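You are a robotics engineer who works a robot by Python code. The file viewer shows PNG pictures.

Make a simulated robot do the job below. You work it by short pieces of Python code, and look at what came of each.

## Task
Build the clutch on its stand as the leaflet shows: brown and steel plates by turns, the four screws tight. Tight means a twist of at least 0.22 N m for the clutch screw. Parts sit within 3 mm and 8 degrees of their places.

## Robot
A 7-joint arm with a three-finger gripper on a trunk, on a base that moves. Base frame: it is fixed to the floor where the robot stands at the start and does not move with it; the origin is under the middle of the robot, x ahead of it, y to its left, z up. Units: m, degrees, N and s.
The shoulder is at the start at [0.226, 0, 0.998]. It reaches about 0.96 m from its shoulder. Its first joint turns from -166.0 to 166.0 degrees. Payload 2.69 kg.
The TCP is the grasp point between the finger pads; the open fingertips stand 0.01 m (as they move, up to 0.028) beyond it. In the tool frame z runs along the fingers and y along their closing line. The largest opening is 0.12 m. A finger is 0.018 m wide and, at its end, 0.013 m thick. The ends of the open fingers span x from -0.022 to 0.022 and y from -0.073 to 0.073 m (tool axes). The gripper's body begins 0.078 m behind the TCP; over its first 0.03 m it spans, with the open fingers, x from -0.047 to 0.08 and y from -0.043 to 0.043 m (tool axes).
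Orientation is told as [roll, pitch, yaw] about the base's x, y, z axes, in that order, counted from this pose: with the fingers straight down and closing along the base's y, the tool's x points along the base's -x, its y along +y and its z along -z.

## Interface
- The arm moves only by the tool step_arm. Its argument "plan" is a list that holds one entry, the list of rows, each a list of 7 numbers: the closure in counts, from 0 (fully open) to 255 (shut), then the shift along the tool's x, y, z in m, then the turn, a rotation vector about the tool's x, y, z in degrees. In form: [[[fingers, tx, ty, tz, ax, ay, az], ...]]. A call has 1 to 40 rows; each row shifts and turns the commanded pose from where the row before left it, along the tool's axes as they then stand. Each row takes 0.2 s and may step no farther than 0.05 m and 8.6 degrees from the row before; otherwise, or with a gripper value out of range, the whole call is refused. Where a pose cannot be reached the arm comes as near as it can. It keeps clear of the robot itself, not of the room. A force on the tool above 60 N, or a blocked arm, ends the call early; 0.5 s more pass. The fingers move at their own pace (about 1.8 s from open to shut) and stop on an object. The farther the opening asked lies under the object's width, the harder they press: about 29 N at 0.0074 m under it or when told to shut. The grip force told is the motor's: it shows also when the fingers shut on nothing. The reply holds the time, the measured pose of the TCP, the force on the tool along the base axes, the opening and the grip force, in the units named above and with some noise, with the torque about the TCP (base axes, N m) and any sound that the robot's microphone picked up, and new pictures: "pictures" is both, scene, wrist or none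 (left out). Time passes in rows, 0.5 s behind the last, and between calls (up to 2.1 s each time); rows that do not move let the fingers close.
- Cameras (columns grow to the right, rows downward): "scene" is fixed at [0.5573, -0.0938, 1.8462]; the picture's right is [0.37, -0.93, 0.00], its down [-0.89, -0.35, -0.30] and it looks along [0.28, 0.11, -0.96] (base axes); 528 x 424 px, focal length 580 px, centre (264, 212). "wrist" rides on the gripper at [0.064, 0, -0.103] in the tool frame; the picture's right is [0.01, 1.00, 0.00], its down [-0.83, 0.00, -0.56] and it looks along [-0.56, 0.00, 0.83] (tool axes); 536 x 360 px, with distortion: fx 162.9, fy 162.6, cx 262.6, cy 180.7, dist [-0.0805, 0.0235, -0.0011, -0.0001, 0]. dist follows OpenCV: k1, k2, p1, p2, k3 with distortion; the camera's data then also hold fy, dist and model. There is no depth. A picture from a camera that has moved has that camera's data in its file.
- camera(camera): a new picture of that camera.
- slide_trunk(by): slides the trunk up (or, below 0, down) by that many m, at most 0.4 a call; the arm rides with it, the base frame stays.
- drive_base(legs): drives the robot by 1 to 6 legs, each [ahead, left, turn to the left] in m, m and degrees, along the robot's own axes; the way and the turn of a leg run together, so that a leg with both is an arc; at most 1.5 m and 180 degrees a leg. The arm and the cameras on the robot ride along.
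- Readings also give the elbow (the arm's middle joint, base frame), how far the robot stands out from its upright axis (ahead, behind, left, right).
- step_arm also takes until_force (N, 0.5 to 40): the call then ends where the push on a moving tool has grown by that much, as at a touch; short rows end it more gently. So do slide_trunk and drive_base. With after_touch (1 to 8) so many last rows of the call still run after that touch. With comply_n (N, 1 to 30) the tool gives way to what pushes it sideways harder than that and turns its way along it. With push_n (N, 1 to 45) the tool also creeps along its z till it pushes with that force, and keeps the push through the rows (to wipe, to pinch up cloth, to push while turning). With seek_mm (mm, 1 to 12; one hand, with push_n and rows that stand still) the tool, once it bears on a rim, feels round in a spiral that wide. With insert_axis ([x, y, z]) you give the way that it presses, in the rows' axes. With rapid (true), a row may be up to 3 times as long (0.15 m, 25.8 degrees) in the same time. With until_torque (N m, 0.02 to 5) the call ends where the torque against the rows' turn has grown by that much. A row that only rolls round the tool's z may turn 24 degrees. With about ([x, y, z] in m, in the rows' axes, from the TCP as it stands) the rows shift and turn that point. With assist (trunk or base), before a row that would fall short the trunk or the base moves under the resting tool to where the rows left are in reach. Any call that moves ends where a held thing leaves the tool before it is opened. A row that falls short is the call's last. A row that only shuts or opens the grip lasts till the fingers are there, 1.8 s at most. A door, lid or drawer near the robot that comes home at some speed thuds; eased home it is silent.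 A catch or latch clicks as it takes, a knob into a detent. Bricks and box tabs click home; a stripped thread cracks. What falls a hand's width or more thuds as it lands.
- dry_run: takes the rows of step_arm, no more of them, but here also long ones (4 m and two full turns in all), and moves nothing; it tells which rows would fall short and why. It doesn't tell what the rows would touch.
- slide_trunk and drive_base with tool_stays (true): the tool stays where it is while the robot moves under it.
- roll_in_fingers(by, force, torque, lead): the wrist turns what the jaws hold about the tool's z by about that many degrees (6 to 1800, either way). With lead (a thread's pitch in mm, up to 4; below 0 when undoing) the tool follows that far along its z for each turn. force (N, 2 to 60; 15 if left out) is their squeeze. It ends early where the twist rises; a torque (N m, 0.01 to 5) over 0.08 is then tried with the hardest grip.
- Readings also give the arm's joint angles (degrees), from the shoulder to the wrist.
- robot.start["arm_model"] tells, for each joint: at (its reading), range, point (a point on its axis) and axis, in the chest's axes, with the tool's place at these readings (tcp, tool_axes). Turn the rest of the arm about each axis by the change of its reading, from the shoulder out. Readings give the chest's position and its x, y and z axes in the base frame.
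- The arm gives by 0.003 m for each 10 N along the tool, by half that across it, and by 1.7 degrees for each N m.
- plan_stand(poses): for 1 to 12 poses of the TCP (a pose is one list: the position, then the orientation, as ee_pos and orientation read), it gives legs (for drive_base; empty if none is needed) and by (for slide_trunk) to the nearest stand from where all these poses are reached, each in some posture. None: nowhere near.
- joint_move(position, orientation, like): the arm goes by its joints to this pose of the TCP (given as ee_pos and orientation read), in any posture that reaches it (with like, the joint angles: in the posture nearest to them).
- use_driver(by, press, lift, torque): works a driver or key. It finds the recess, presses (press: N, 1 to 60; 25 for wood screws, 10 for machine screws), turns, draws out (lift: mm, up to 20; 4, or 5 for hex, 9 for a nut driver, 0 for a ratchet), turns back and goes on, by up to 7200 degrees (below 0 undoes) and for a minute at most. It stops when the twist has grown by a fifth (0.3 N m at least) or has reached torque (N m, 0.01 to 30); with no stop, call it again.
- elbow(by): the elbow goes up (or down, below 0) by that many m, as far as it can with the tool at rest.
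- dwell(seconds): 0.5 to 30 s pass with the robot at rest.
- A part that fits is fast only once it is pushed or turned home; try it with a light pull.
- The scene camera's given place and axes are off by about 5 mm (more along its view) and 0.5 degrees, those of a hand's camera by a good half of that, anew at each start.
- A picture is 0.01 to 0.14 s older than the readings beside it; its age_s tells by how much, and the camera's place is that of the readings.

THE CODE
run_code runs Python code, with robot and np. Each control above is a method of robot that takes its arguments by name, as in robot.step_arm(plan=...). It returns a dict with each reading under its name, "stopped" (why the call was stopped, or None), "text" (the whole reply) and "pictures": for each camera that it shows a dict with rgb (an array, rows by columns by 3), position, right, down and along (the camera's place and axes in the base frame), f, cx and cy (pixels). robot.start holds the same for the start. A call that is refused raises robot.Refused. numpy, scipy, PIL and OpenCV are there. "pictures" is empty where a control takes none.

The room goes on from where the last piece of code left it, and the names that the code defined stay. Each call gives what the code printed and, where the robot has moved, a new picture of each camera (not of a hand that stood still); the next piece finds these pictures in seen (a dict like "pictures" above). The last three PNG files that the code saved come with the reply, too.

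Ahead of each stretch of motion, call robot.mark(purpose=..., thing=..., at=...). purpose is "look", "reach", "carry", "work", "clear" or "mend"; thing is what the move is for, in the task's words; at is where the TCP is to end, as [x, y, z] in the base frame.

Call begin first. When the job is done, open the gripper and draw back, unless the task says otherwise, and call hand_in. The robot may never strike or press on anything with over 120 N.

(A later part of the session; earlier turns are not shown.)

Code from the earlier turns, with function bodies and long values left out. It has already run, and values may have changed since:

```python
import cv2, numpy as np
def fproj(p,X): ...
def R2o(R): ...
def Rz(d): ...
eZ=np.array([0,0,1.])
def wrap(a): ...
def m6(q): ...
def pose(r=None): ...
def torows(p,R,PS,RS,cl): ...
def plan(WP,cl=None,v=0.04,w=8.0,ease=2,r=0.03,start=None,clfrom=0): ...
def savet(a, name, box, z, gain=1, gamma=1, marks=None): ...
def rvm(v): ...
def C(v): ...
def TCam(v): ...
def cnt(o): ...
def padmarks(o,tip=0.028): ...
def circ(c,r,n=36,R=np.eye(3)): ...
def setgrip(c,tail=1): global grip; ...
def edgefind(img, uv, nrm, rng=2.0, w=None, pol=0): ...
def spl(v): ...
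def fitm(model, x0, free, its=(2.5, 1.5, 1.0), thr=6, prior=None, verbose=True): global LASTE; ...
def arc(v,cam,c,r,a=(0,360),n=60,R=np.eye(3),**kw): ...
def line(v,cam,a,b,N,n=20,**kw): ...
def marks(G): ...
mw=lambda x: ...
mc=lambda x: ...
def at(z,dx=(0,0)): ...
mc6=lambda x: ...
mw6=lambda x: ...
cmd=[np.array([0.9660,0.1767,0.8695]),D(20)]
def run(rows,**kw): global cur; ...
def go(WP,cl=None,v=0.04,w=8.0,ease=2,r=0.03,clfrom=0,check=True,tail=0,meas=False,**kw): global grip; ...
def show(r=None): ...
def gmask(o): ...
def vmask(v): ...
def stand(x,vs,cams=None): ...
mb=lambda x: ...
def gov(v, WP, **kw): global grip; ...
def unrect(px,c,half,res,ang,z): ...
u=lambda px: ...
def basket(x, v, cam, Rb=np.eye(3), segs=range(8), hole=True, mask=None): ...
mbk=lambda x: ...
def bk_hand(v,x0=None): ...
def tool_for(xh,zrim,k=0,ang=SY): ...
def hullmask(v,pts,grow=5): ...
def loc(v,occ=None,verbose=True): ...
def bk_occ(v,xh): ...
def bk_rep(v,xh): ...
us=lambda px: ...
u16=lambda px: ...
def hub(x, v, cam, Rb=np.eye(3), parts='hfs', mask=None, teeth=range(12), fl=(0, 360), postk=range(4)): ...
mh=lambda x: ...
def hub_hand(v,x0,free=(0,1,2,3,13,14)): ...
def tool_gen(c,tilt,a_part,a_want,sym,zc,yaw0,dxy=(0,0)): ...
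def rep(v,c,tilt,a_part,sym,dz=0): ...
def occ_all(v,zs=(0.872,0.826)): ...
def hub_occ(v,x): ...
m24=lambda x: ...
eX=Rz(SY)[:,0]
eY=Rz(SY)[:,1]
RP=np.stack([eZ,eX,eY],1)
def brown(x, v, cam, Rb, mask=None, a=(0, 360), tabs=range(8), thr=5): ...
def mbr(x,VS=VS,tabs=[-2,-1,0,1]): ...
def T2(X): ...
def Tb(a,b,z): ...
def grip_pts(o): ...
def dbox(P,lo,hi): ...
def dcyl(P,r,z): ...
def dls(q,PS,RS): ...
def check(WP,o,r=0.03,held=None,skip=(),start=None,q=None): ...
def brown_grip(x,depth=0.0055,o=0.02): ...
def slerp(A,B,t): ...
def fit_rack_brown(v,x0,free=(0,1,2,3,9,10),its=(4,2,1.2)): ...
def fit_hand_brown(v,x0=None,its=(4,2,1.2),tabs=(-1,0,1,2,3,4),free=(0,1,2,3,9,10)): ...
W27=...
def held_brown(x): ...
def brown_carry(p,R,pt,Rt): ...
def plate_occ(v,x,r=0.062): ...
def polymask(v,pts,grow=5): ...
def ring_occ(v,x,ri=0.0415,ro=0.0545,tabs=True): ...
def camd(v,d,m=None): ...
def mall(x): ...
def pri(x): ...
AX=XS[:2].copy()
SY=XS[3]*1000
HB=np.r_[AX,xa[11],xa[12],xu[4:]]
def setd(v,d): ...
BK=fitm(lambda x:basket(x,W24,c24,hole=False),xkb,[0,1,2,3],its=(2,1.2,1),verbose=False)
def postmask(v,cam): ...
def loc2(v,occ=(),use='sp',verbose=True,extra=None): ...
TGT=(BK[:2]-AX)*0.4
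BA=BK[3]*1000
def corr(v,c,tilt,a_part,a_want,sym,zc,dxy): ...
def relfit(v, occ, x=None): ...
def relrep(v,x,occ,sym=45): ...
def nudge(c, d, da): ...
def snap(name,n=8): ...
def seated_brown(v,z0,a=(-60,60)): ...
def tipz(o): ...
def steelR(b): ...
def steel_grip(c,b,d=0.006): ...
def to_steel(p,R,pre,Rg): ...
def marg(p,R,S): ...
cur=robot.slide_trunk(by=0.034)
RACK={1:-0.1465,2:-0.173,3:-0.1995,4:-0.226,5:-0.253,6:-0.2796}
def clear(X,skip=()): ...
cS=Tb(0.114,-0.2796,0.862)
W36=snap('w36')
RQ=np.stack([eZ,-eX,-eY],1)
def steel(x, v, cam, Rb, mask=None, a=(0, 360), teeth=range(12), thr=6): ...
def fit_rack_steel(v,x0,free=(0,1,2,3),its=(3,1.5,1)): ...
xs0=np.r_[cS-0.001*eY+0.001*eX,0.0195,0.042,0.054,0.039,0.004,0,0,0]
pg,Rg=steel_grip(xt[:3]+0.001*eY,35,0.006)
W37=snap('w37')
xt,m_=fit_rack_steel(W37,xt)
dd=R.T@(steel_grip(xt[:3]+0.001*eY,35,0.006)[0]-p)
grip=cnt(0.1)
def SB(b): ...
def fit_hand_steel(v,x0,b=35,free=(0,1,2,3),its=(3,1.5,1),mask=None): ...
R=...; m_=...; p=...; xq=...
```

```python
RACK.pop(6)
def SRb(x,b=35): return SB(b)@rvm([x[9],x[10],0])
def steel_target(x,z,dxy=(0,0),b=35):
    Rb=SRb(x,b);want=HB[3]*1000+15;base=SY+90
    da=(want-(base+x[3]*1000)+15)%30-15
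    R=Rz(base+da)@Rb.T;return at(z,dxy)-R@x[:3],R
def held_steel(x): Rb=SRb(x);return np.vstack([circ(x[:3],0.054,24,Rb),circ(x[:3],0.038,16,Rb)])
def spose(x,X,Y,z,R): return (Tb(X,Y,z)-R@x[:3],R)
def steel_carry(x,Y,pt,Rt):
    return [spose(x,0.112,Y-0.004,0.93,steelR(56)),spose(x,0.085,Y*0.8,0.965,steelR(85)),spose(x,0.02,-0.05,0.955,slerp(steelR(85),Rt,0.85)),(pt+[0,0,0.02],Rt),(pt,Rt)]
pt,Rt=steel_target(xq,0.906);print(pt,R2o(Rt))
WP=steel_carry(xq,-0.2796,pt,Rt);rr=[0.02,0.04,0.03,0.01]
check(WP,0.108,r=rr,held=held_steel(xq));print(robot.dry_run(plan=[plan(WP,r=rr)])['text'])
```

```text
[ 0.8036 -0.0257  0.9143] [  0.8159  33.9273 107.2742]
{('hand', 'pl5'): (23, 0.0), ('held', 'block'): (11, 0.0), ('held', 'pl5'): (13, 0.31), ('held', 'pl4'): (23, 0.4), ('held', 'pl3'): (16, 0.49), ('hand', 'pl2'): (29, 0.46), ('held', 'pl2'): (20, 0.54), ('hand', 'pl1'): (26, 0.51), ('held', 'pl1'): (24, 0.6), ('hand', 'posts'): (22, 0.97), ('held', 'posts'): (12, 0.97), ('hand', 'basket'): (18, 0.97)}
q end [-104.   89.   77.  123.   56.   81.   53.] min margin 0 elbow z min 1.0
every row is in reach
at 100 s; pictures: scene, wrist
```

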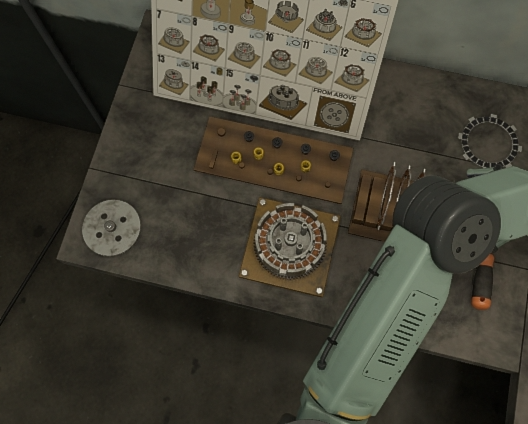

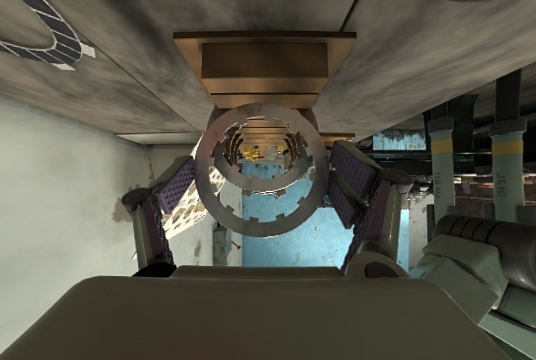

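```python
def steel_carry(x,Y,pt,Rt):
    return [spose(x,0.11,Y-0.01,0.935,steelR(57)),spose(x,0.08,Y*0.84,0.972,steelR(85)),spose(x,0.02,-0.05,0.958,slerp(steelR(85),Rt,0.85)),(pt+[0,0,0.02],Rt),(pt,Rt)]
WP=steel_carry(xq,-0.2796,pt,Rt);check(WP,0.108,r=rr,held=held_steel(xq))
go(WP,r=rr,w=6.5,v=0.035,meas=True)
W39=snap('w39');xq,m_=fit_hand_steel(W39,xq,free=(0,1,2,3,9,10))
savet(W39['f32'],'a.png',(150,70,380,260),6,1,0.9,marks(m_(xq)))
```

```text
{('hand', 'pl5'): (24, 0.0), ('held', 'block'): (12, 0.0), ('held', 'pl5'): (24, 0.33), ('held', 'pl3'): (23, 0.5), ('held', 'pl2'): (26, 0.56), ('held', 'pl1'): (29, 0.61), ('hand', 'posts'): (22, 0.97), ('hand', 'basket'): (18, 0.97), ('held', 'posts'): (12, 0.97)}
q end [-104.   88.   77.  123.   57.   82.   52.] min margin 0 elbow z min 0.994
t 104.1 p [0.8019, -0.0241, 0.9145] o [0.5, 34.1, 106.9] F [0.4, -0.3, -0.4] T [0.0, 0.02, 0.03] open 0.1088 gf 28.4 
  q [-101.5, 78.0, 70.4, 123.8, 62.6, 90.9, 47.2] elbow [0.4407, 0.1838, 0.9722] {}
  err mm [-1.7  1.6  0.2] cmd-meas [ 1.1 -0.6 -0.5]
fit [-0.0004 -0.0001  0.0093  0.0215  0.042   0.054   0.0383  0.0038  0.      0.0033  0.0123] n [72, 3, 3, 3, 4, 3, 3, 3, 4, 3, 3, 3, 4, 3, 3, 3, 4, 3, 3, 3, 4, 3, 3, 3, 4, 3, 3, 3, 4, 3, 3, 3, 4, 3, 3, 3, 4, 3, 3, 3, 4, 3, 3, 3, 4, 3, 3, 2, 4] med 0.18 sd [0.0698 0.0665 0.0736 0.0744 4.1045 3.6141]
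  tilt deg [0.19 0.71]
at 104 s; pictures: scene, wrist, a.png
```

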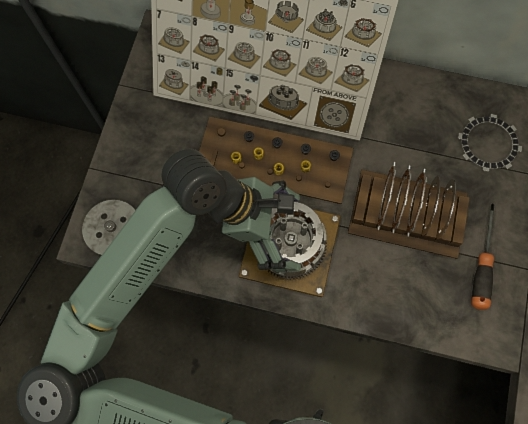

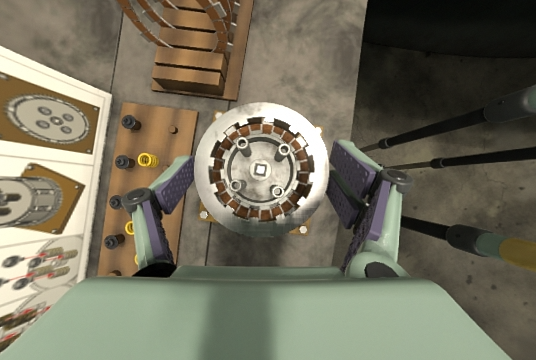

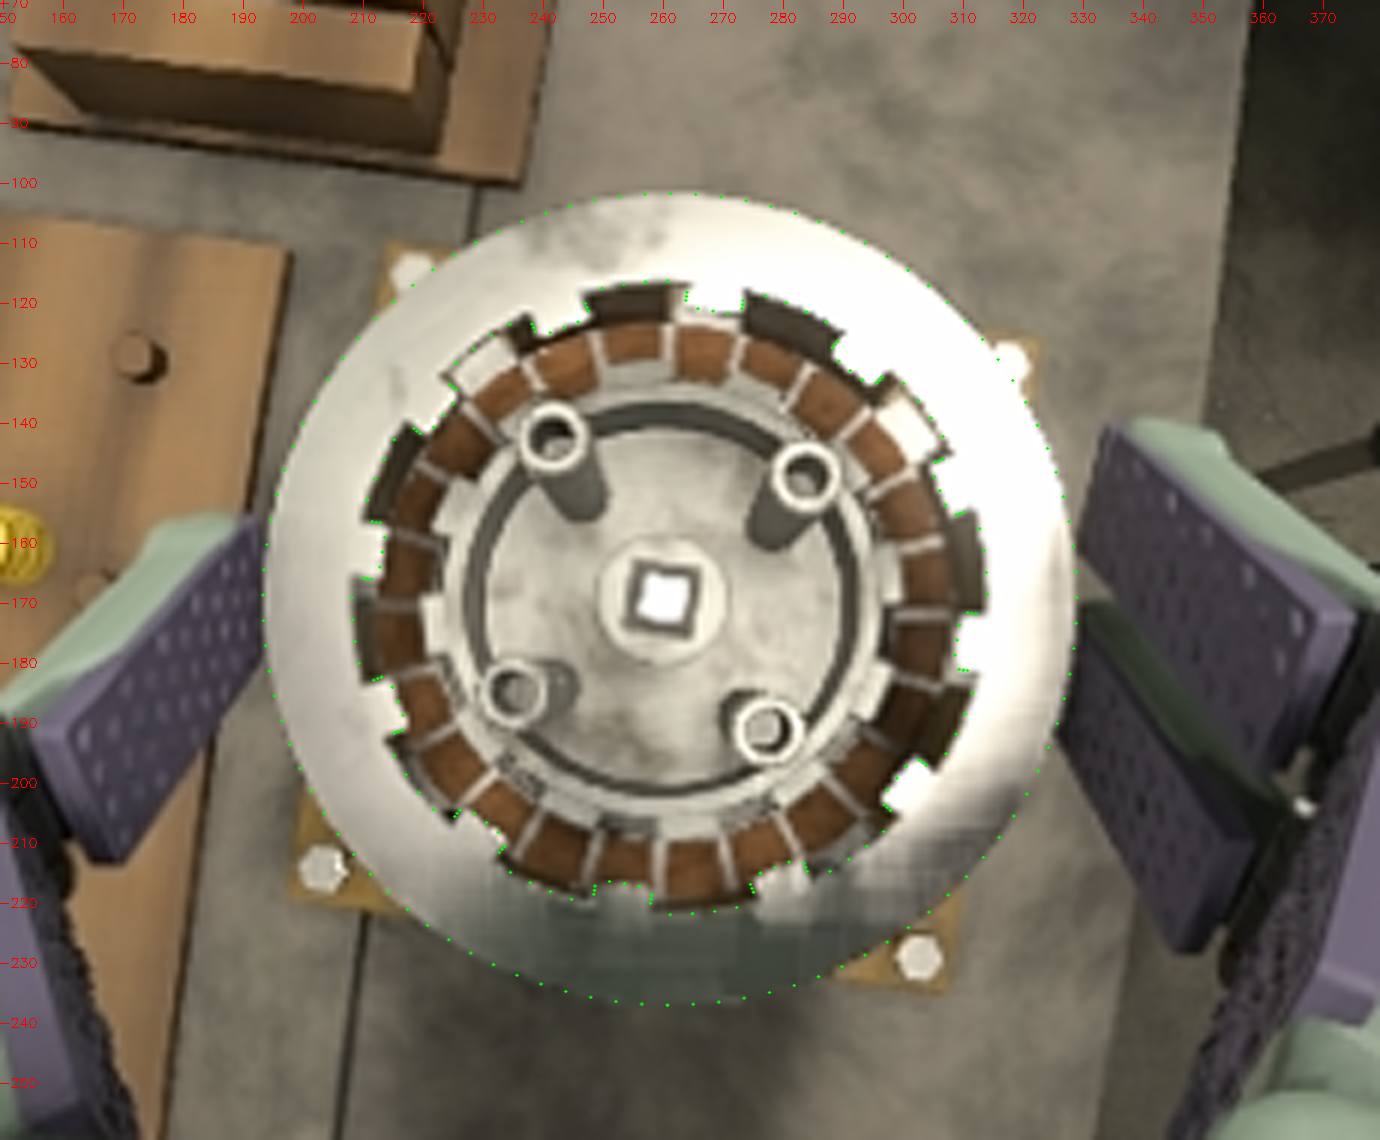

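```python
def steel_vs_hub(v,x,b=35,show_=True):
    cam=camd(v,np.zeros(6));T=TCam(v);Rb=SRb(x,b)
    m0=~hullmask(v,[fproj(T,circ(x[:3],0.0365,36,Rb))],1);mp=m0&postmask(v,cam)
    def model(y):
        h=np.r_[y[0],y[1],y[2],y[3],HB[4:]];h[9]=y[4];c=h[:3]-[0,0,h[8]]
        G=hub(h,v,cam,parts='h',mask=m0)+hub(h,v,cam,parts='d',mask=mp)
        S=hub(h,v,cam,parts='s',mask=mp)
        for g in S: g['pol']=0;g['thr']=8
        G+=S
        for k in range(12): G.append(arc(v,cam,c,y[5],np.linspace(11,19,4),R=Rz(y[3]*1000+30*k),mask=mp,thr=8))
        return G
    y=fitm(model,np.r_[HB[:4],HB[9],0.0372],range(6),its=(3,1.5,1),verbose=False,prior=lambda y:np.r_[(y[4]-HB[9])/0.0002,(y[5]-0.0372)/0.0005]*0.3)
    p,R=v['ee0'];c=p+R@x[:3];Q=R@Rb;a=np.degrees(np.arctan2(Q[1,0],Q[0,0]))+x[3]*1000
    dh=(c[:2]-y[:2])*1e3;ah=(a-y[3]*1000-15+15)%30-15;dz=(c[2]-(y[2]-HB[2]+BK[2]))*1e3
    tips=p+np.array([[-0.022,0.054,tipz(0.108)],[-0.022,0.067,tipz(0.108)],[-0.009,-0.054,tipz(0.108)]])@R.T
    tz=(tips[:,2].min()-(y[2]-HB[2]+BK[2]))*1e3
    print('vs hub',dh.round(2),'ang',round(ah,2),'top above rim',round(dz,1),'fingertip above rim',round(tz,1),'axis',Q[:,2].round(4),'hub',(y*1e3).round(2))
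    return dict(dh=dh,ah=ah,dz=dz,tz=tz,c=c,G=model(y),n=Q[:,2])
o=steel_vs_hub(W39,xq)
savet(W39['f32'],'a.png',(200,110,325,230),9,1,1,marks(o['G']))
def nudge(c,d,da,tilt=None,n=1):
    p,R=pose();Q=Rz(da)
    if tilt is not None: Q=rvm(np.cross(tilt,eZ))@Q
    PS=[];RS=[]
    for t in np.linspace(0,1,n+1)[1:]:
        tt=min(1,t*1.5);Qt=slerp(np.eye(3),Q,tt);PS.append(c+np.array([d[0]*tt,d[1]*tt,d[2]*t])/1e3+Qt@(p-c));RS.append(Qt@R)
    run(torows(p,R,PS,RS,grip));show()
nudge(o['c'],[-o['dh'][0],-o['dh'][1],-(o['tz']-4.5)],-o['ah'],tilt=o['n'],n=3)
W40=snap('w40');xq,m_=fit_hand_steel(W40,xq,free=(0,1,2,3,9,10),its=(1.5,1));o=steel_vs_hub(W40,xq)
savet(W40['f32'],'b.png',(190,100,335,240),8,1,1,marks(o['G']))
```

```text
vs hub [-1.98  2.11] ang -0.16 top above rim 35.5 fingertip above rim 19.0 axis [ 0.0111 -0.0002  0.9999] hub [805.34 -30.84 895.8   53.24  41.07  37.33]
t 105.2 p [0.8038, -0.0264, 0.9008] o [-0.1, 34.0, 106.6] F [0.6, 0.3, -0.1] T [0.01, 0.02, 0.0] open 0.1088 gf 28.6 
  q [-101.8, 76.7, 72.2, 124.6, 64.8, 89.9, 47.8] elbow [0.443, 0.1815, 0.9584] {}
fit [-0.0005 -0.0001  0.0093  0.0215  0.042   0.054   0.0383  0.0038  0.      0.0035  0.013 ] n [70, 3, 3, 3, 4, 3, 3, 3, 4, 3, 3, 3, 4, 3, 3, 3, 4, 3, 3, 3, 4, 3, 3, 3, 4, 3, 3, 3, 4, 3, 3, 3, 4, 3, 3, 3, 4, 3, 3, 3, 4, 3, 3, 3, 4, 3, 3, 0, 3] med 0.16 sd [0.0696 0.0636 0.0741 0.0713 3.9238 3.5758]
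  tilt deg [0.2  0.74]
vs hub [ 0.39 -0.32] ang -0.12 top above rim 20.6 fingertip above rim 3.7 axis [ 0.0032 -0.0037  1.    ] hub [804.9  -30.64 896.97  53.27  41.05  37.34]
at 105 s; pictures: scene, wrist, a.png, b.png
```

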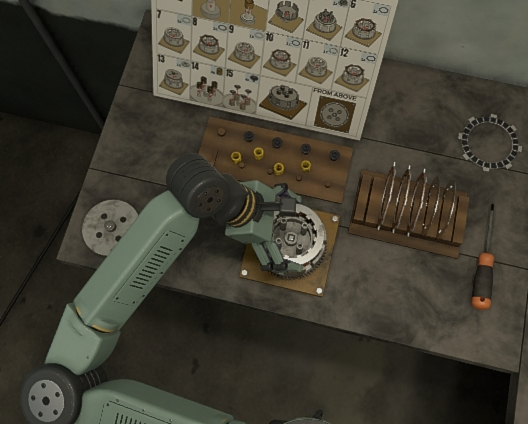

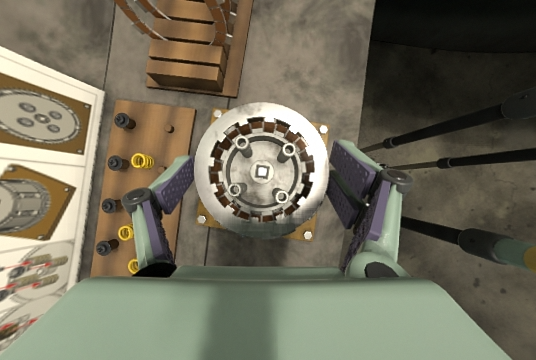

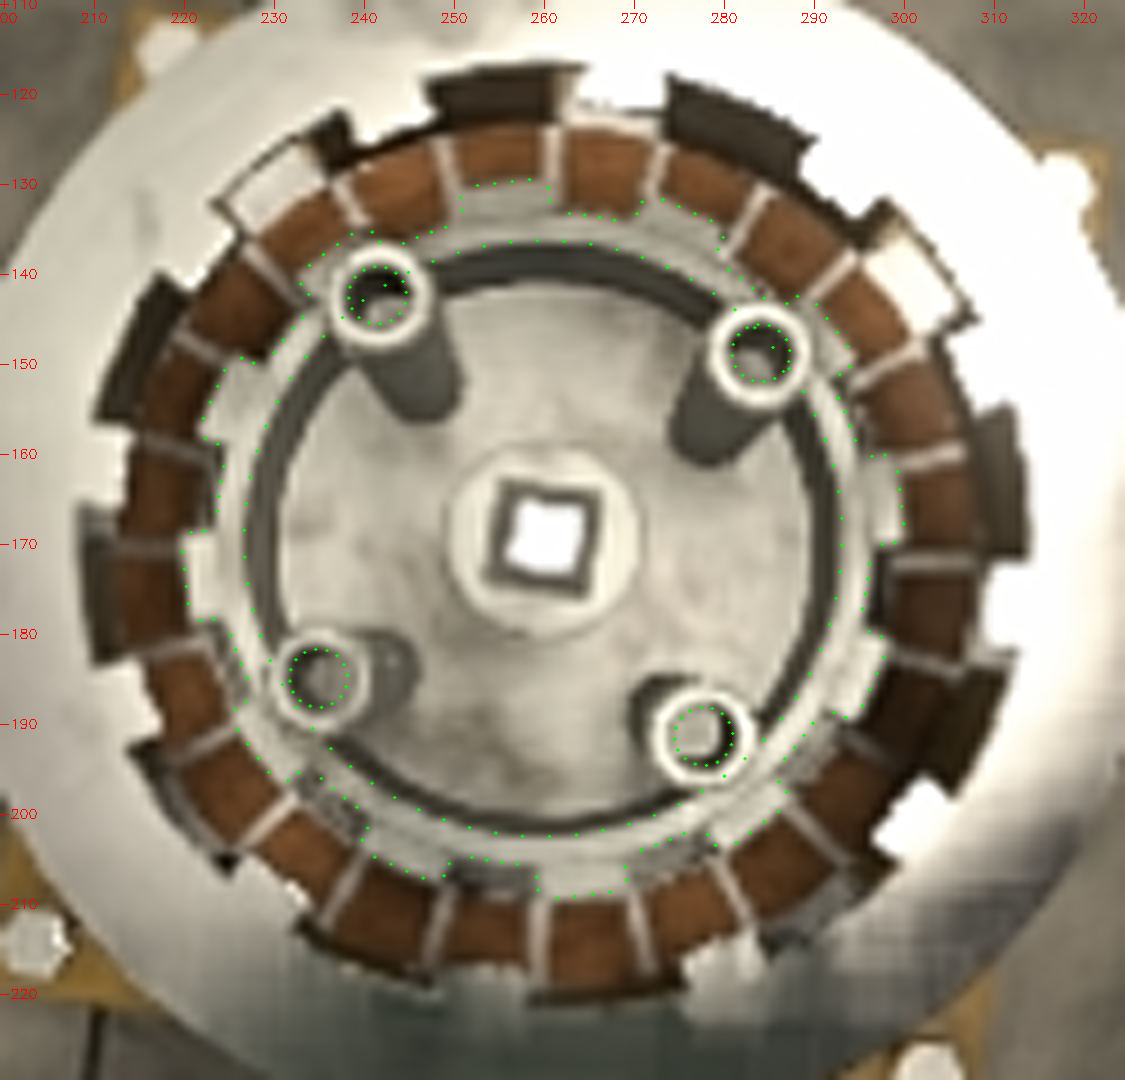

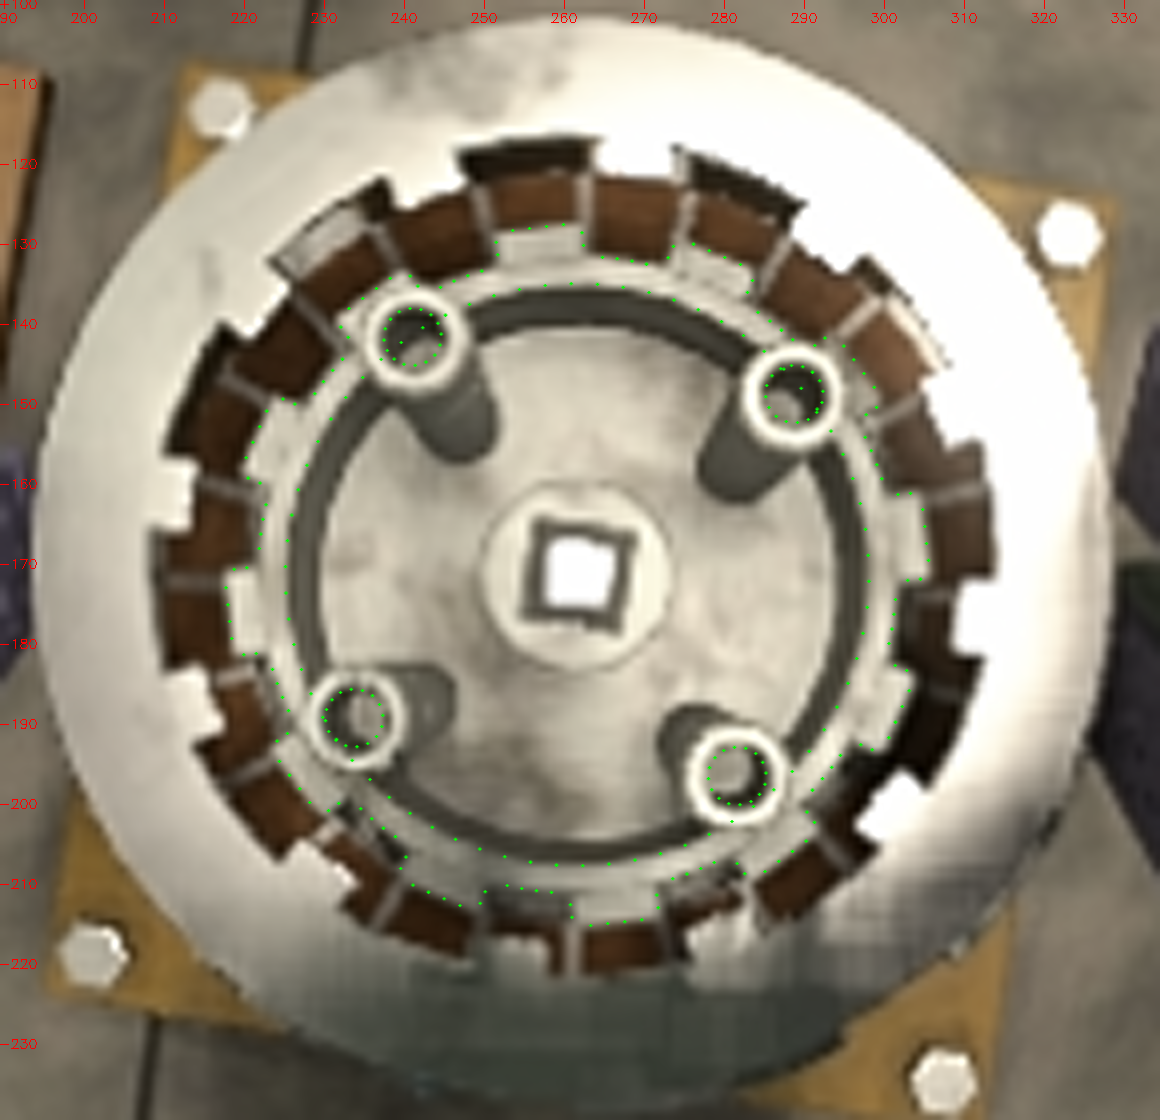

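```python
nudge(o['c'],[-o['dh'][0],-o['dh'][1],-2.5],-o['ah'])
W41=snap('w41');xq,m_=fit_hand_steel(W41,xq,free=(0,1,2,3,9,10),its=(1.5,1));o=steel_vs_hub(W41,xq)
if np.linalg.norm(o['dh'])<0.55 and abs(o['ah'])<0.4:
    robot.mark(purpose='clear',thing='first steel plate',at=[0.805,0.0,0.96])
    setgrip(cnt(0.115))
    W42=snap('w42');savet(W42['f32'],'a.png',(190,100,335,240),8,1,1)
```

```text
t 105.6 p [0.8029, -0.026, 0.8968] o [-0.2, 34.1, 106.9] F [0.0, -0.7, -0.4] T [0.01, 0.02, 0.02] open 0.1088 gf 28.3 
  q [-102.2, 76.3, 72.6, 125.1, 65.4, 89.6, 47.5] elbow [0.4396, 0.1795, 0.958] {}
fit [-0.0005 -0.0001  0.0093  0.0214  0.042   0.054   0.0383  0.0038  0.      0.0024  0.0123] n [71, 3, 3, 3, 4, 3, 3, 3, 4, 3, 3, 3, 4, 3, 3, 3, 4, 3, 3, 3, 4, 3, 3, 3, 4, 3, 3, 3, 4, 3, 3, 3, 4, 3, 3, 3, 4, 3, 3, 3, 4, 3, 3, 3, 4, 3, 3, 3, 4] med 0.14 sd [0.0659 0.0574 0.0694 0.0654 3.6181 3.3391]
  tilt deg [0.14 0.7 ]
vs hub [-0.47 -0.83] ang 0.29 top above rim 16.8 fingertip above rim -0.2 axis [ 0.0006 -0.0034  1.    ] hub [804.89 -29.75 896.73  53.17  40.98  37.32]
at 106 s; pictures: scene, wrist
```

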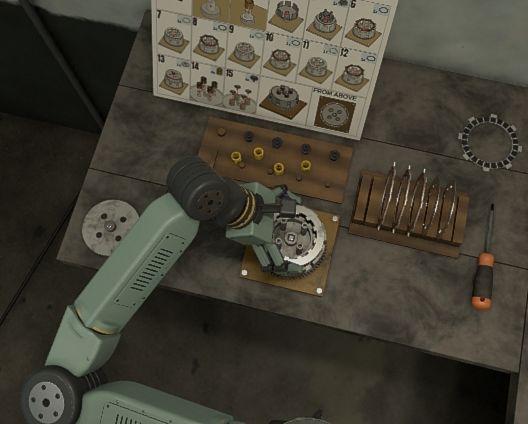

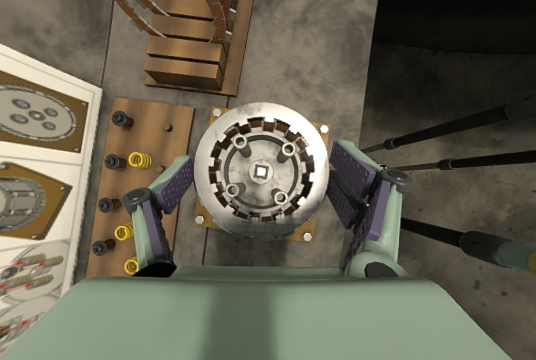

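```python
nudge(o['c'],[-o['dh'][0],-o['dh'][1],0.7],-o['ah'])
W41=snap('w41');xq,m_=fit_hand_steel(W41,xq,free=(0,1,2,3,9,10),its=(1.5,1));o=steel_vs_hub(W41,xq)
if np.linalg.norm(o['dh'])<0.55 and abs(o['ah'])<0.4:
    robot.mark(purpose='clear',thing='first steel plate',at=[0.805,0.0,0.96])
    setgrip(cnt(0.115))
    W42=snap('w42');savet(W42['f32'],'a.png',(190,100,335,240),8,1,1)
```

```text
t 106.1 p [0.8045, -0.0257, 0.898] o [-0.1, 34.1, 106.6] F [0.3, -0.3, -0.3] T [-0.01, -0.01, -0.01] open 0.1088 gf 28.7 
  q [-101.9, 76.5, 72.5, 124.6, 65.1, 89.9, 47.9] elbow [0.4383, 0.1838, 0.9594] {}
fit [-0.0005 -0.0001  0.0093  0.0215  0.042   0.054   0.0383  0.0038  0.      0.0039  0.0132] n [73, 3, 3, 3, 4, 3, 3, 3, 4, 3, 3, 3, 4, 3, 3, 3, 3, 3, 3, 3, 4, 3, 3, 3, 4, 3, 3, 3, 4, 3, 3, 3, 4, 3, 3, 3, 4, 3, 3, 3, 4, 3, 3, 3, 4, 3, 3, 0, 4] med 0.15 sd [0.069  0.0624 0.0724 0.0715 3.8537 3.5233]
  tilt deg [0.22 0.76]
vs hub [ 0.49 -0.29] ang -0.06 top above rim 17.8 fingertip above rim 0.9 axis [ 0.003  -0.0017  1.    ] hub [805.51 -29.97 896.95  53.25  41.02  37.32]
at 106 s; pictures: scene, wrist
```

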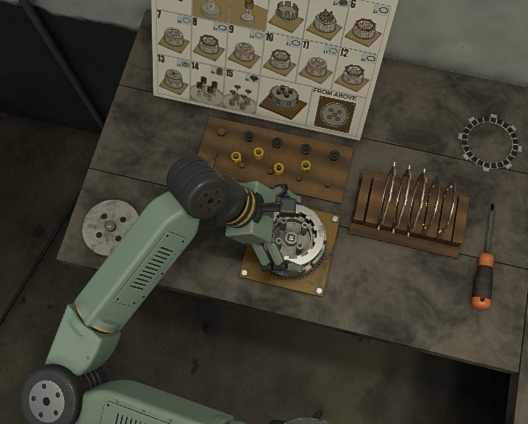

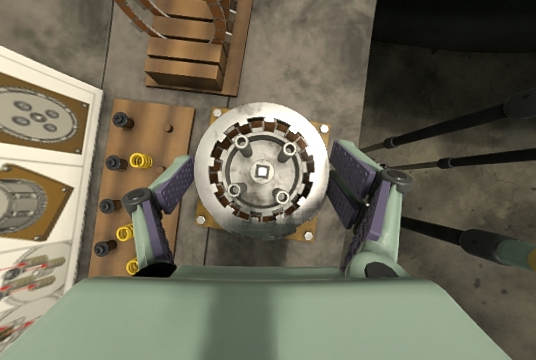

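```python
robot.mark(purpose='clear',thing='first steel plate',at=[0.805,0.0,0.96])
setgrip(cnt(0.115))
W42=snap('w42');savet(W42['f32'],'a.png',(190,100,335,240),8,1,1)
```

```text
t 106.7 p [0.8044, -0.0258, 0.8981] o [-0.1, 34.1, 106.6] F [-0.1, 0.7, -0.7] T [0.0, 0.0, 0.0] open 0.1144 gf 0.0 
  q [-101.9, 76.5, 72.5, 124.6, 65.1, 89.8, 47.9] elbow [0.4383, 0.1838, 0.9594] {'mean force': [0.09, -0.11, -0.38]}
at 107 s; pictures: scene, wrist, a.png
```

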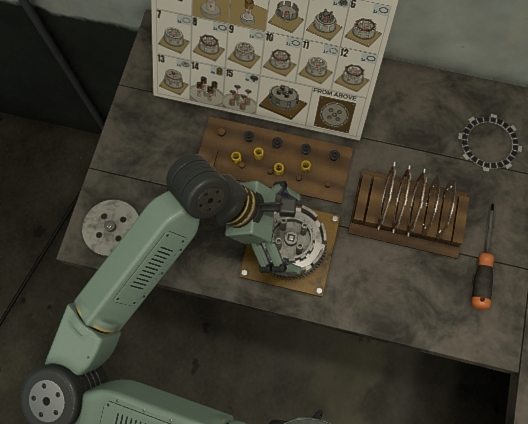

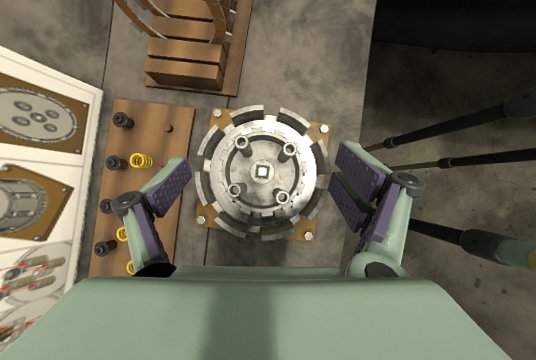

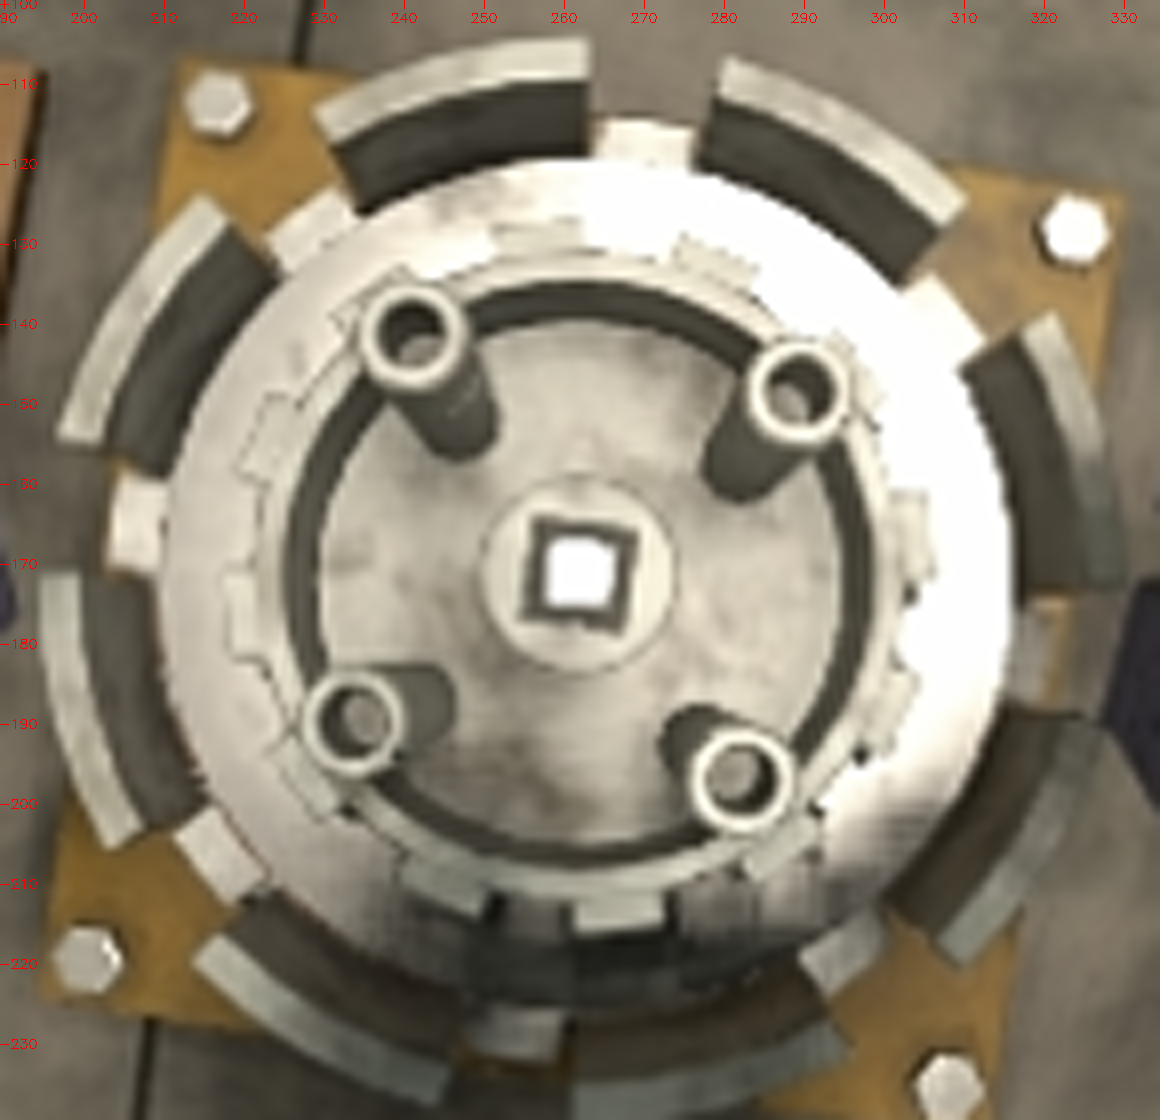

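```python
def stack_check(v,z0,kind='steel'):
    cam=camd(v,np.zeros(6));m0=np.ones((360,536),bool);m0[262:]=False;m0[140:,:193]=False;m0[135:,328:]=False;mp=m0&postmask(v,cam)
    def model(y):
        h=np.r_[y[0],y[1],HB[2]+y[2],HB[3:]];b=np.r_[y[3],y[4],BK[2]+y[2],y[5],BK[4:]]
        ang=np.concatenate([np.linspace(11,34,8)+45*k+BK[3]*1000 for k in range(8)])
        return hub(h,v,cam,parts='h',mask=m0)+hub(h,v,cam,parts='d',mask=mp)+basket(b,v,cam,hole=False,mask=m0)+[arc(v,cam,[y[6],y[7],y[8]+y[2]],0.054,ang,R=rvm([y[9],y[10],0]),mask=m0,pol=-1)]
    y=fitm(model,np.r_[AX,0,BK[:2],BK[3],AX,z0,0,0],range(9),its=(3,1.5,1),verbose=False)
    print('plate top z',round(y[8],4),'basket-hub mm',((y[3:5]-y[:2])*1e3).round(2),'basket angle',round(y[5]*1e3,2),'plate-hub',((y[6:8]-y[:2])*1e3).round(2));return y
y=stack_check(W42,0.8524)
def rack_brown0(i): return np.r_[Tb(0.1142,-0.1183-0.0267*i,0.8659),0.0225,0.043,0.054,0.0613,0.0061,0.0006,-0.005,0.012]
def to_brown(p,R,pre,Rg):
    return [(p+[0,0,0.05]+0.01*eY,R),(Tb(0.11,T2(pre)[0,1]+0.025,0.965),slerp(R,Rg,0.8)),(pre,Rg)]
c27=C(W27);m=lambda x:brown(x,W27,c27,RP@rvm([x[9],x[10],0]),a=(-135,90),tabs=[])
pg,Rg=brown_grip(rack_brown0(1));pre=pg-0.026*Rg[:,2];p,R=pose();WP=to_brown(p,R,pre,Rg)
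check(WP,0.11,r=[0.02,0.035]);check(WP,0.034,r=[0.02,0.035]);print(robot.dry_run(plan=[plan(WP,r=[0.02,0.035])])['text'])
```

```text
plate top z 0.8542 basket-hub mm [-0.69  0.78] basket angle 8.84 plate-hub [-0.88  0.08]
{('hand', 'basket'): (14, 0.0), ('hand', 'posts'): (22, 0.0), ('hand', 'block'): (8, 0.97), ('hand', 'board'): (11, 0.97)}
q end [-83.  74.  92.  94.  17.  70. -22.] min margin 22 elbow z min 0.895
{('hand', 'basket'): (2, 0.0), ('hand', 'posts'): (0, 0.0), ('hand', 'pl1'): (20, 0.97), ('hand', 'board'): (27, 0.97)}
q end [-83.  74.  92.  94.  17.  70. -22.] min margin 22 elbow z min 0.895
every row is in reach
at 107 s; pictures: scene, wrist
```

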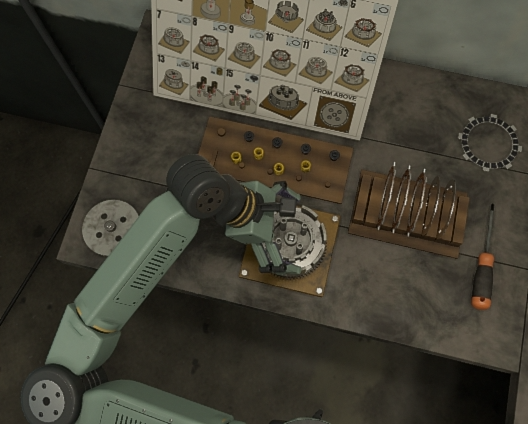

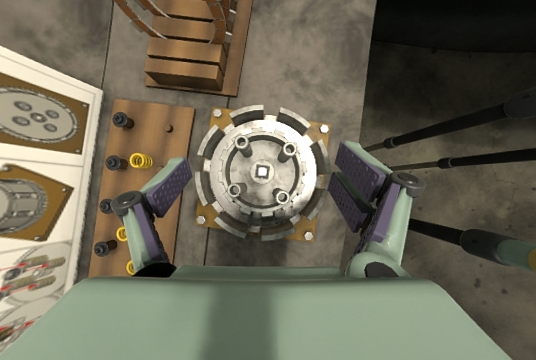

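```python
robot.mark(purpose='reach',thing='second brown plate',at=pg.tolist())
cur=robot.elbow(by=0.12);show();cmd[0],cmd[1]=pose()
p,R=pose();WP=to_brown(p,R,pre,Rg);check(WP,0.034,r=[0.02,0.035],skip=('posts','basket'))
go(WP,cl=cnt(0.034),r=[0.02,0.035],clfrom=0.2,meas=True)
def brown_pre(i,name):
    v=snap(name);x0=rack_brown0(i);x,m=fit_rack_brown(v,x0,free=(0,1,2,3));p,R=v['ee'];pg,Rg=brown_grip(x);print('to go',R.T@(pg-p)*1e3,T2(x[:3]))
    savet(v['f32'],'a.png',(130,60,330,230),5,1,0.9,marks(m(x)));return v,x,pg,Rg
V,xb,pg,Rg=brown_pre(1,'w43')
```

```text
t 108.0 p [0.8044, -0.0258, 0.8978] o [-0.1, 33.9, 106.5] F [0.0, 0.0, 0.5] T [0.0, 0.0, -0.01] open 0.1144 gf 0.0 
  q [-106.0, 95.3, 83.2, 124.7, 53.5, 73.1, 57.9] elbow [0.4134, 0.185, 1.071] {}
{('hand', 'pl1'): (20, 0.97), ('hand', 'board'): (27, 0.97)}
q end [-80.  88. 105.  94.  -3.  68.  -6.] min margin 24 elbow z min 0.977
t 112.1 p [0.9529, -0.1061, 0.9157] o [89.9, -22.4, -171.7] F [0.3, 0.4, -1.2] T [-0.02, 0.04, 0.0] open 0.0336 gf 0.0 
  q [-80.4, 88.9, 105.4, 94.6, -3.8, 67.9, -6.0] elbow [0.5738, 0.1804, 1.011] {}
  err mm [1.1 0.9 1.7] cmd-meas [-0.8 -0.6 -1.2]
fit [ 0.9404 -0.1567  0.8655  0.0223  0.043   0.054   0.0613  0.0061  0.0006 -0.005   0.012 ] n [29, 42, 0, 0, 0, 5, 4, 4, 5, 3, 4, 5, 4, 4, 5, 4, 4] med 0.23 sd [0.064  0.239  0.0893 0.0916]
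to go [ 0.7597 -2.1803 26.6211] [[ 0.1156 -0.1449  0.8655]]
at 112 s; pictures: scene, wrist, a.png
```

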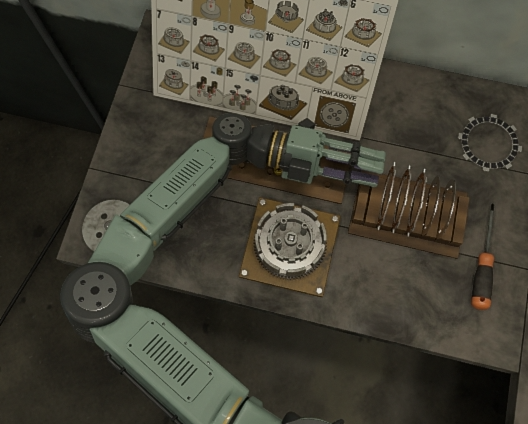

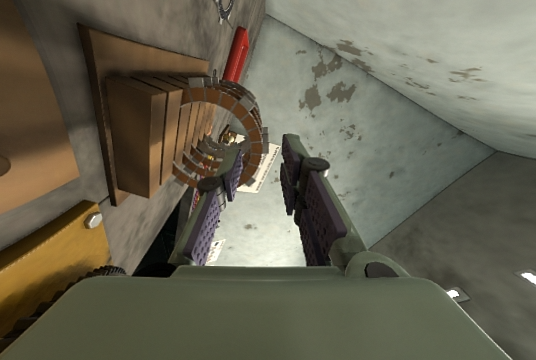

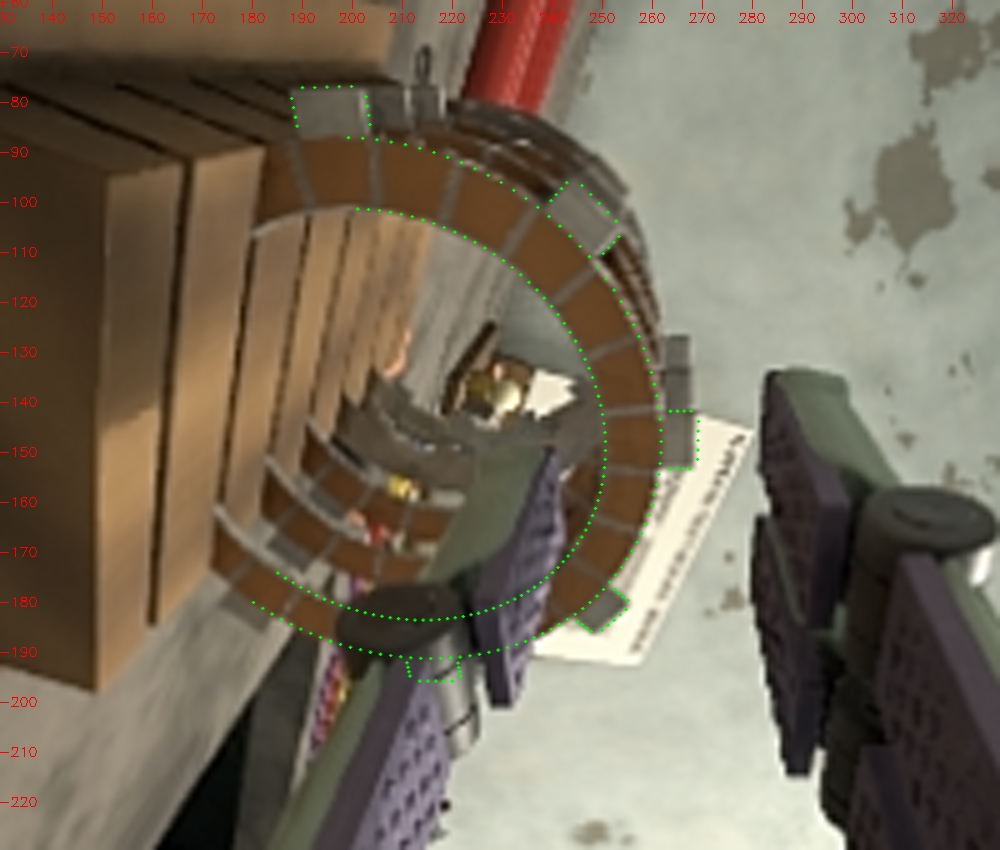

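```python
def brown_pick(V,pg,Rg,i,thing):
    global grip
    pg=pg+0.0007*Rg[:,1]
    gov(V,[(pg-0.013*Rg[:,2],Rg),(pg,Rg)],vel=0.009,ease=1,r=0.004)
    v=snap('tmp',6);x,m=fit_rack_brown(v,rack_brown0(i),free=(0,1,2,3));p,R=v['ee'];dd=R.T@(brown_grip(x)[0]-p)+[0,0.0007,0];print('still to go',dd*1e3)
    assert np.abs(dd).max()<0.004
    rows=([[cnt(0.028)]+dd.tolist()+[0,0,0]] if np.linalg.norm(dd)>0.001 else [])+[[cnt(0.014),0,0,0,0,0,0]]
    run(rows);grip=cnt(0.014);show()
    assert cur['gripper_force']>5 and 0.017<cur['opening']<0.021
    v=snap('tmp',6);xp,m=fit_hand_brown(v,np.r_[0.0005,-0.052,0.022,0,0.043,0.054,0.0613,0.0061,0.0006,0,-0.009],tabs=(-2,-1,0,1),free=(0,1,2,3),its=(2,1.2))
    assert 0.019<xp[2]<0.0245
    RACK.pop(i)
    pt,Rt=tool_gen(xp[:3],(0,-0.004),xp[3]*1000,BA,45,0.908,189,TGT)
    robot.mark(purpose='carry',thing=thing,at=[pt[0],pt[1],0.901])
    p,R=pose();WP=[(p+[0,0,0.055],R)]+brown_carry(p+[0,0,0.05],R,pt,Rt);rr=[0.015,0.03,0.03,0.012]
    check(WP,0.019,r=rr,held=held_brown(xp))
    return xp,WP,rr
def brown_meas(xp,name):
    v=snap(name);xp,m=fit_hand_brown(v,xp,its=(2,1.2,1));o=relrep(v,xp,ring_occ(v,xp));o['e']=(o['db']+o['dh'])/2;print('  mean off',o['e'].round(2));o['v']=v;return xp,o
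TGT=np.array([-0.0003,0.0005]);BA=8.8
xp,WP,rr=brown_pick(V,pg,Rg,1,'second brown plate')
```

```text
t 113.3 p [0.9585, -0.1341, 0.9119] o [89.2, -22.4, -171.5] F [0.8, -0.4, 0.4] T [0.01, 0.02, -0.03] open 0.0336 gf 0.1 
  q [-78.7, 88.6, 105.1, 96.9, -3.3, 63.8, -6.2] elbow [0.5869, 0.1793, 1.0115] {}
fit [ 0.9404 -0.1569  0.8642  0.0227  0.043   0.054   0.0613  0.0061  0.0006 -0.005   0.012 ] n [25, 53, 0, 0, 0, 5, 4, 4, 5, 4, 4, 4, 3, 4, 5, 4, 4] med 0.33 sd [0.057  0.1885 0.0835 0.0952]
still to go [-1.2356  0.1832 -1.7151]
t 114.3 p [0.9568, -0.1325, 0.9131] o [89.0, -22.4, -171.5] F [0.2, -0.2, 0.0] T [0.0, 0.02, -0.01] open 0.0181 gf 14.3 
  q [-79.1, 88.8, 105.1, 97.1, -3.3, 63.9, -6.3] elbow [0.5788, 0.1763, 1.0144] {}
fit [ 0.0002 -0.0516  0.0227  0.0002  0.043   0.054   0.0613  0.0061  0.0006  0.     -0.009 ] n [15, 24, 0, 3, 2, 4, 4, 4, 5, 4, 4, 0, 0, 1] med 0.22 sd [0.0771 0.1556 0.2135 0.1361]
  tilt deg [ 0.   -0.52]
{('hand', 'pl2'): (21, 0.0), ('held', 'bench'): (15, 0.0), ('held', 'block'): (0, 0.0), ('held', 'pl2'): (23, 0.03), ('held', 'posts'): (13, 0.97), ('hand', 'posts'): (7, 0.97)}
q end [-89. 124.  80. 129.  58.  76. -49.] min margin 0 elbow z min 0.988
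at 114 s; pictures: scene, wrist
```

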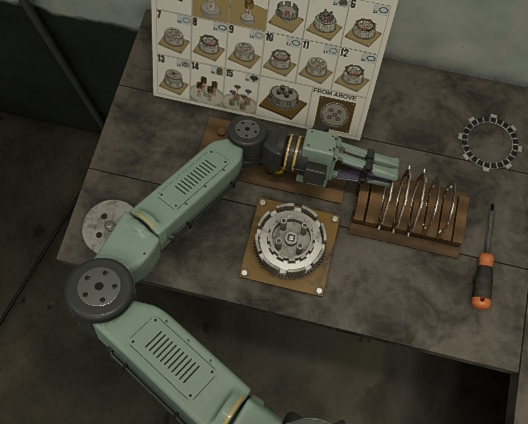

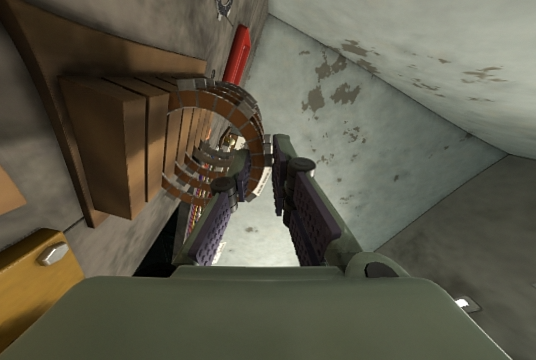

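```python
def go_lift(WP,rr,lift=(0.004,0.008,0.011,0.013),v=0.04,w=7,ease=2):
    p,R=pose();rows=[[float(grip)]+(R.T@np.array([0,0,d])).tolist()+[0,0,0] for d in lift]
    rows+=plan(WP,None,v,w,ease,rr,start=(p+[0,0,sum(lift)],R))
    d=robot.dry_run(plan=[rows[:40]])['text'];assert d.startswith('every'),d
    run(rows);show()
go_lift(WP,rr)
xp,o=brown_meas(xp,'w44')
def brown_down(xp,o):
    nudge(o['c'],[-o['e'][0],-o['e'][1],-(o['dz']-10.0)],-o['ab'],n=4)
    return brown_meas(xp,'tmp')
xp,o=brown_down(xp,o);savet(o['v']['f32'],'a.png',(115,55,300,225),6,1,0.9)
```

```text
t 119.4 p [0.8106, -0.0795, 0.929] o [-0.2, 0.5, -171.5] F [0.9, 0.8, -0.1] T [-0.04, -0.02, 0.01] open 0.0181 gf 13.4 
  q [-85.0, 108.0, 73.4, 130.6, 66.3, 90.1, -56.8] elbow [0.5454, 0.1687, 1.1469] {}
fit [ 0.0006 -0.0521  0.0223  0.      0.043   0.054   0.0613  0.0061  0.0006 -0.0199 -0.0136] n [52, 59, 5, 4, 4, 2, 4, 4, 5, 4, 4, 5, 4, 4, 5, 4, 4, 0, 0, 0] med 0.31 sd [0.0681 0.0872 0.237  0.0822 4.1194 3.1892]
  tilt deg [-1.14 -0.78]
vs basket [-1.74  1.42] -0.18  vs hub [-2.42  2.21] -14.85  vs stand [-2.27  2.49] top above rim 35.1 basket ang 8.71
  mean off [-2.08  1.82]
t 120.6 p [0.8122, -0.0821, 0.9059] o [-0.1, 0.5, -171.5] F [0.3, -0.4, -0.5] T [-0.02, -0.04, -0.01] open 0.0181 gf 14.0 
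  q [-83.9, 106.7, 77.9, 132.0, 70.2, 87.4, -57.9] elbow [0.5509, 0.1713, 1.1449] {}
fit [ 0.0006 -0.052   0.0224  0.0002  0.043   0.054   0.0613  0.0061  0.0006 -0.0153 -0.012 ] n [48, 62, 3, 4, 4, 0, 4, 4, 5, 4, 4, 5, 4, 4, 4, 2, 4, 0, 0, 0] med 0.31 sd [0.0645 0.0724 0.2258 0.0906 4.389  3.4346]
  tilt deg [-0.88 -0.69]
vs basket [ 2.22 -1.41] 0.1  vs hub [ 1.21 -0.61] 14.94  vs stand [ 1.55 -0.36] top above rim 12.2 basket ang 8.55
  mean off [ 1.71 -1.01]
at 121 s; pictures: scene, wrist, a.png
```

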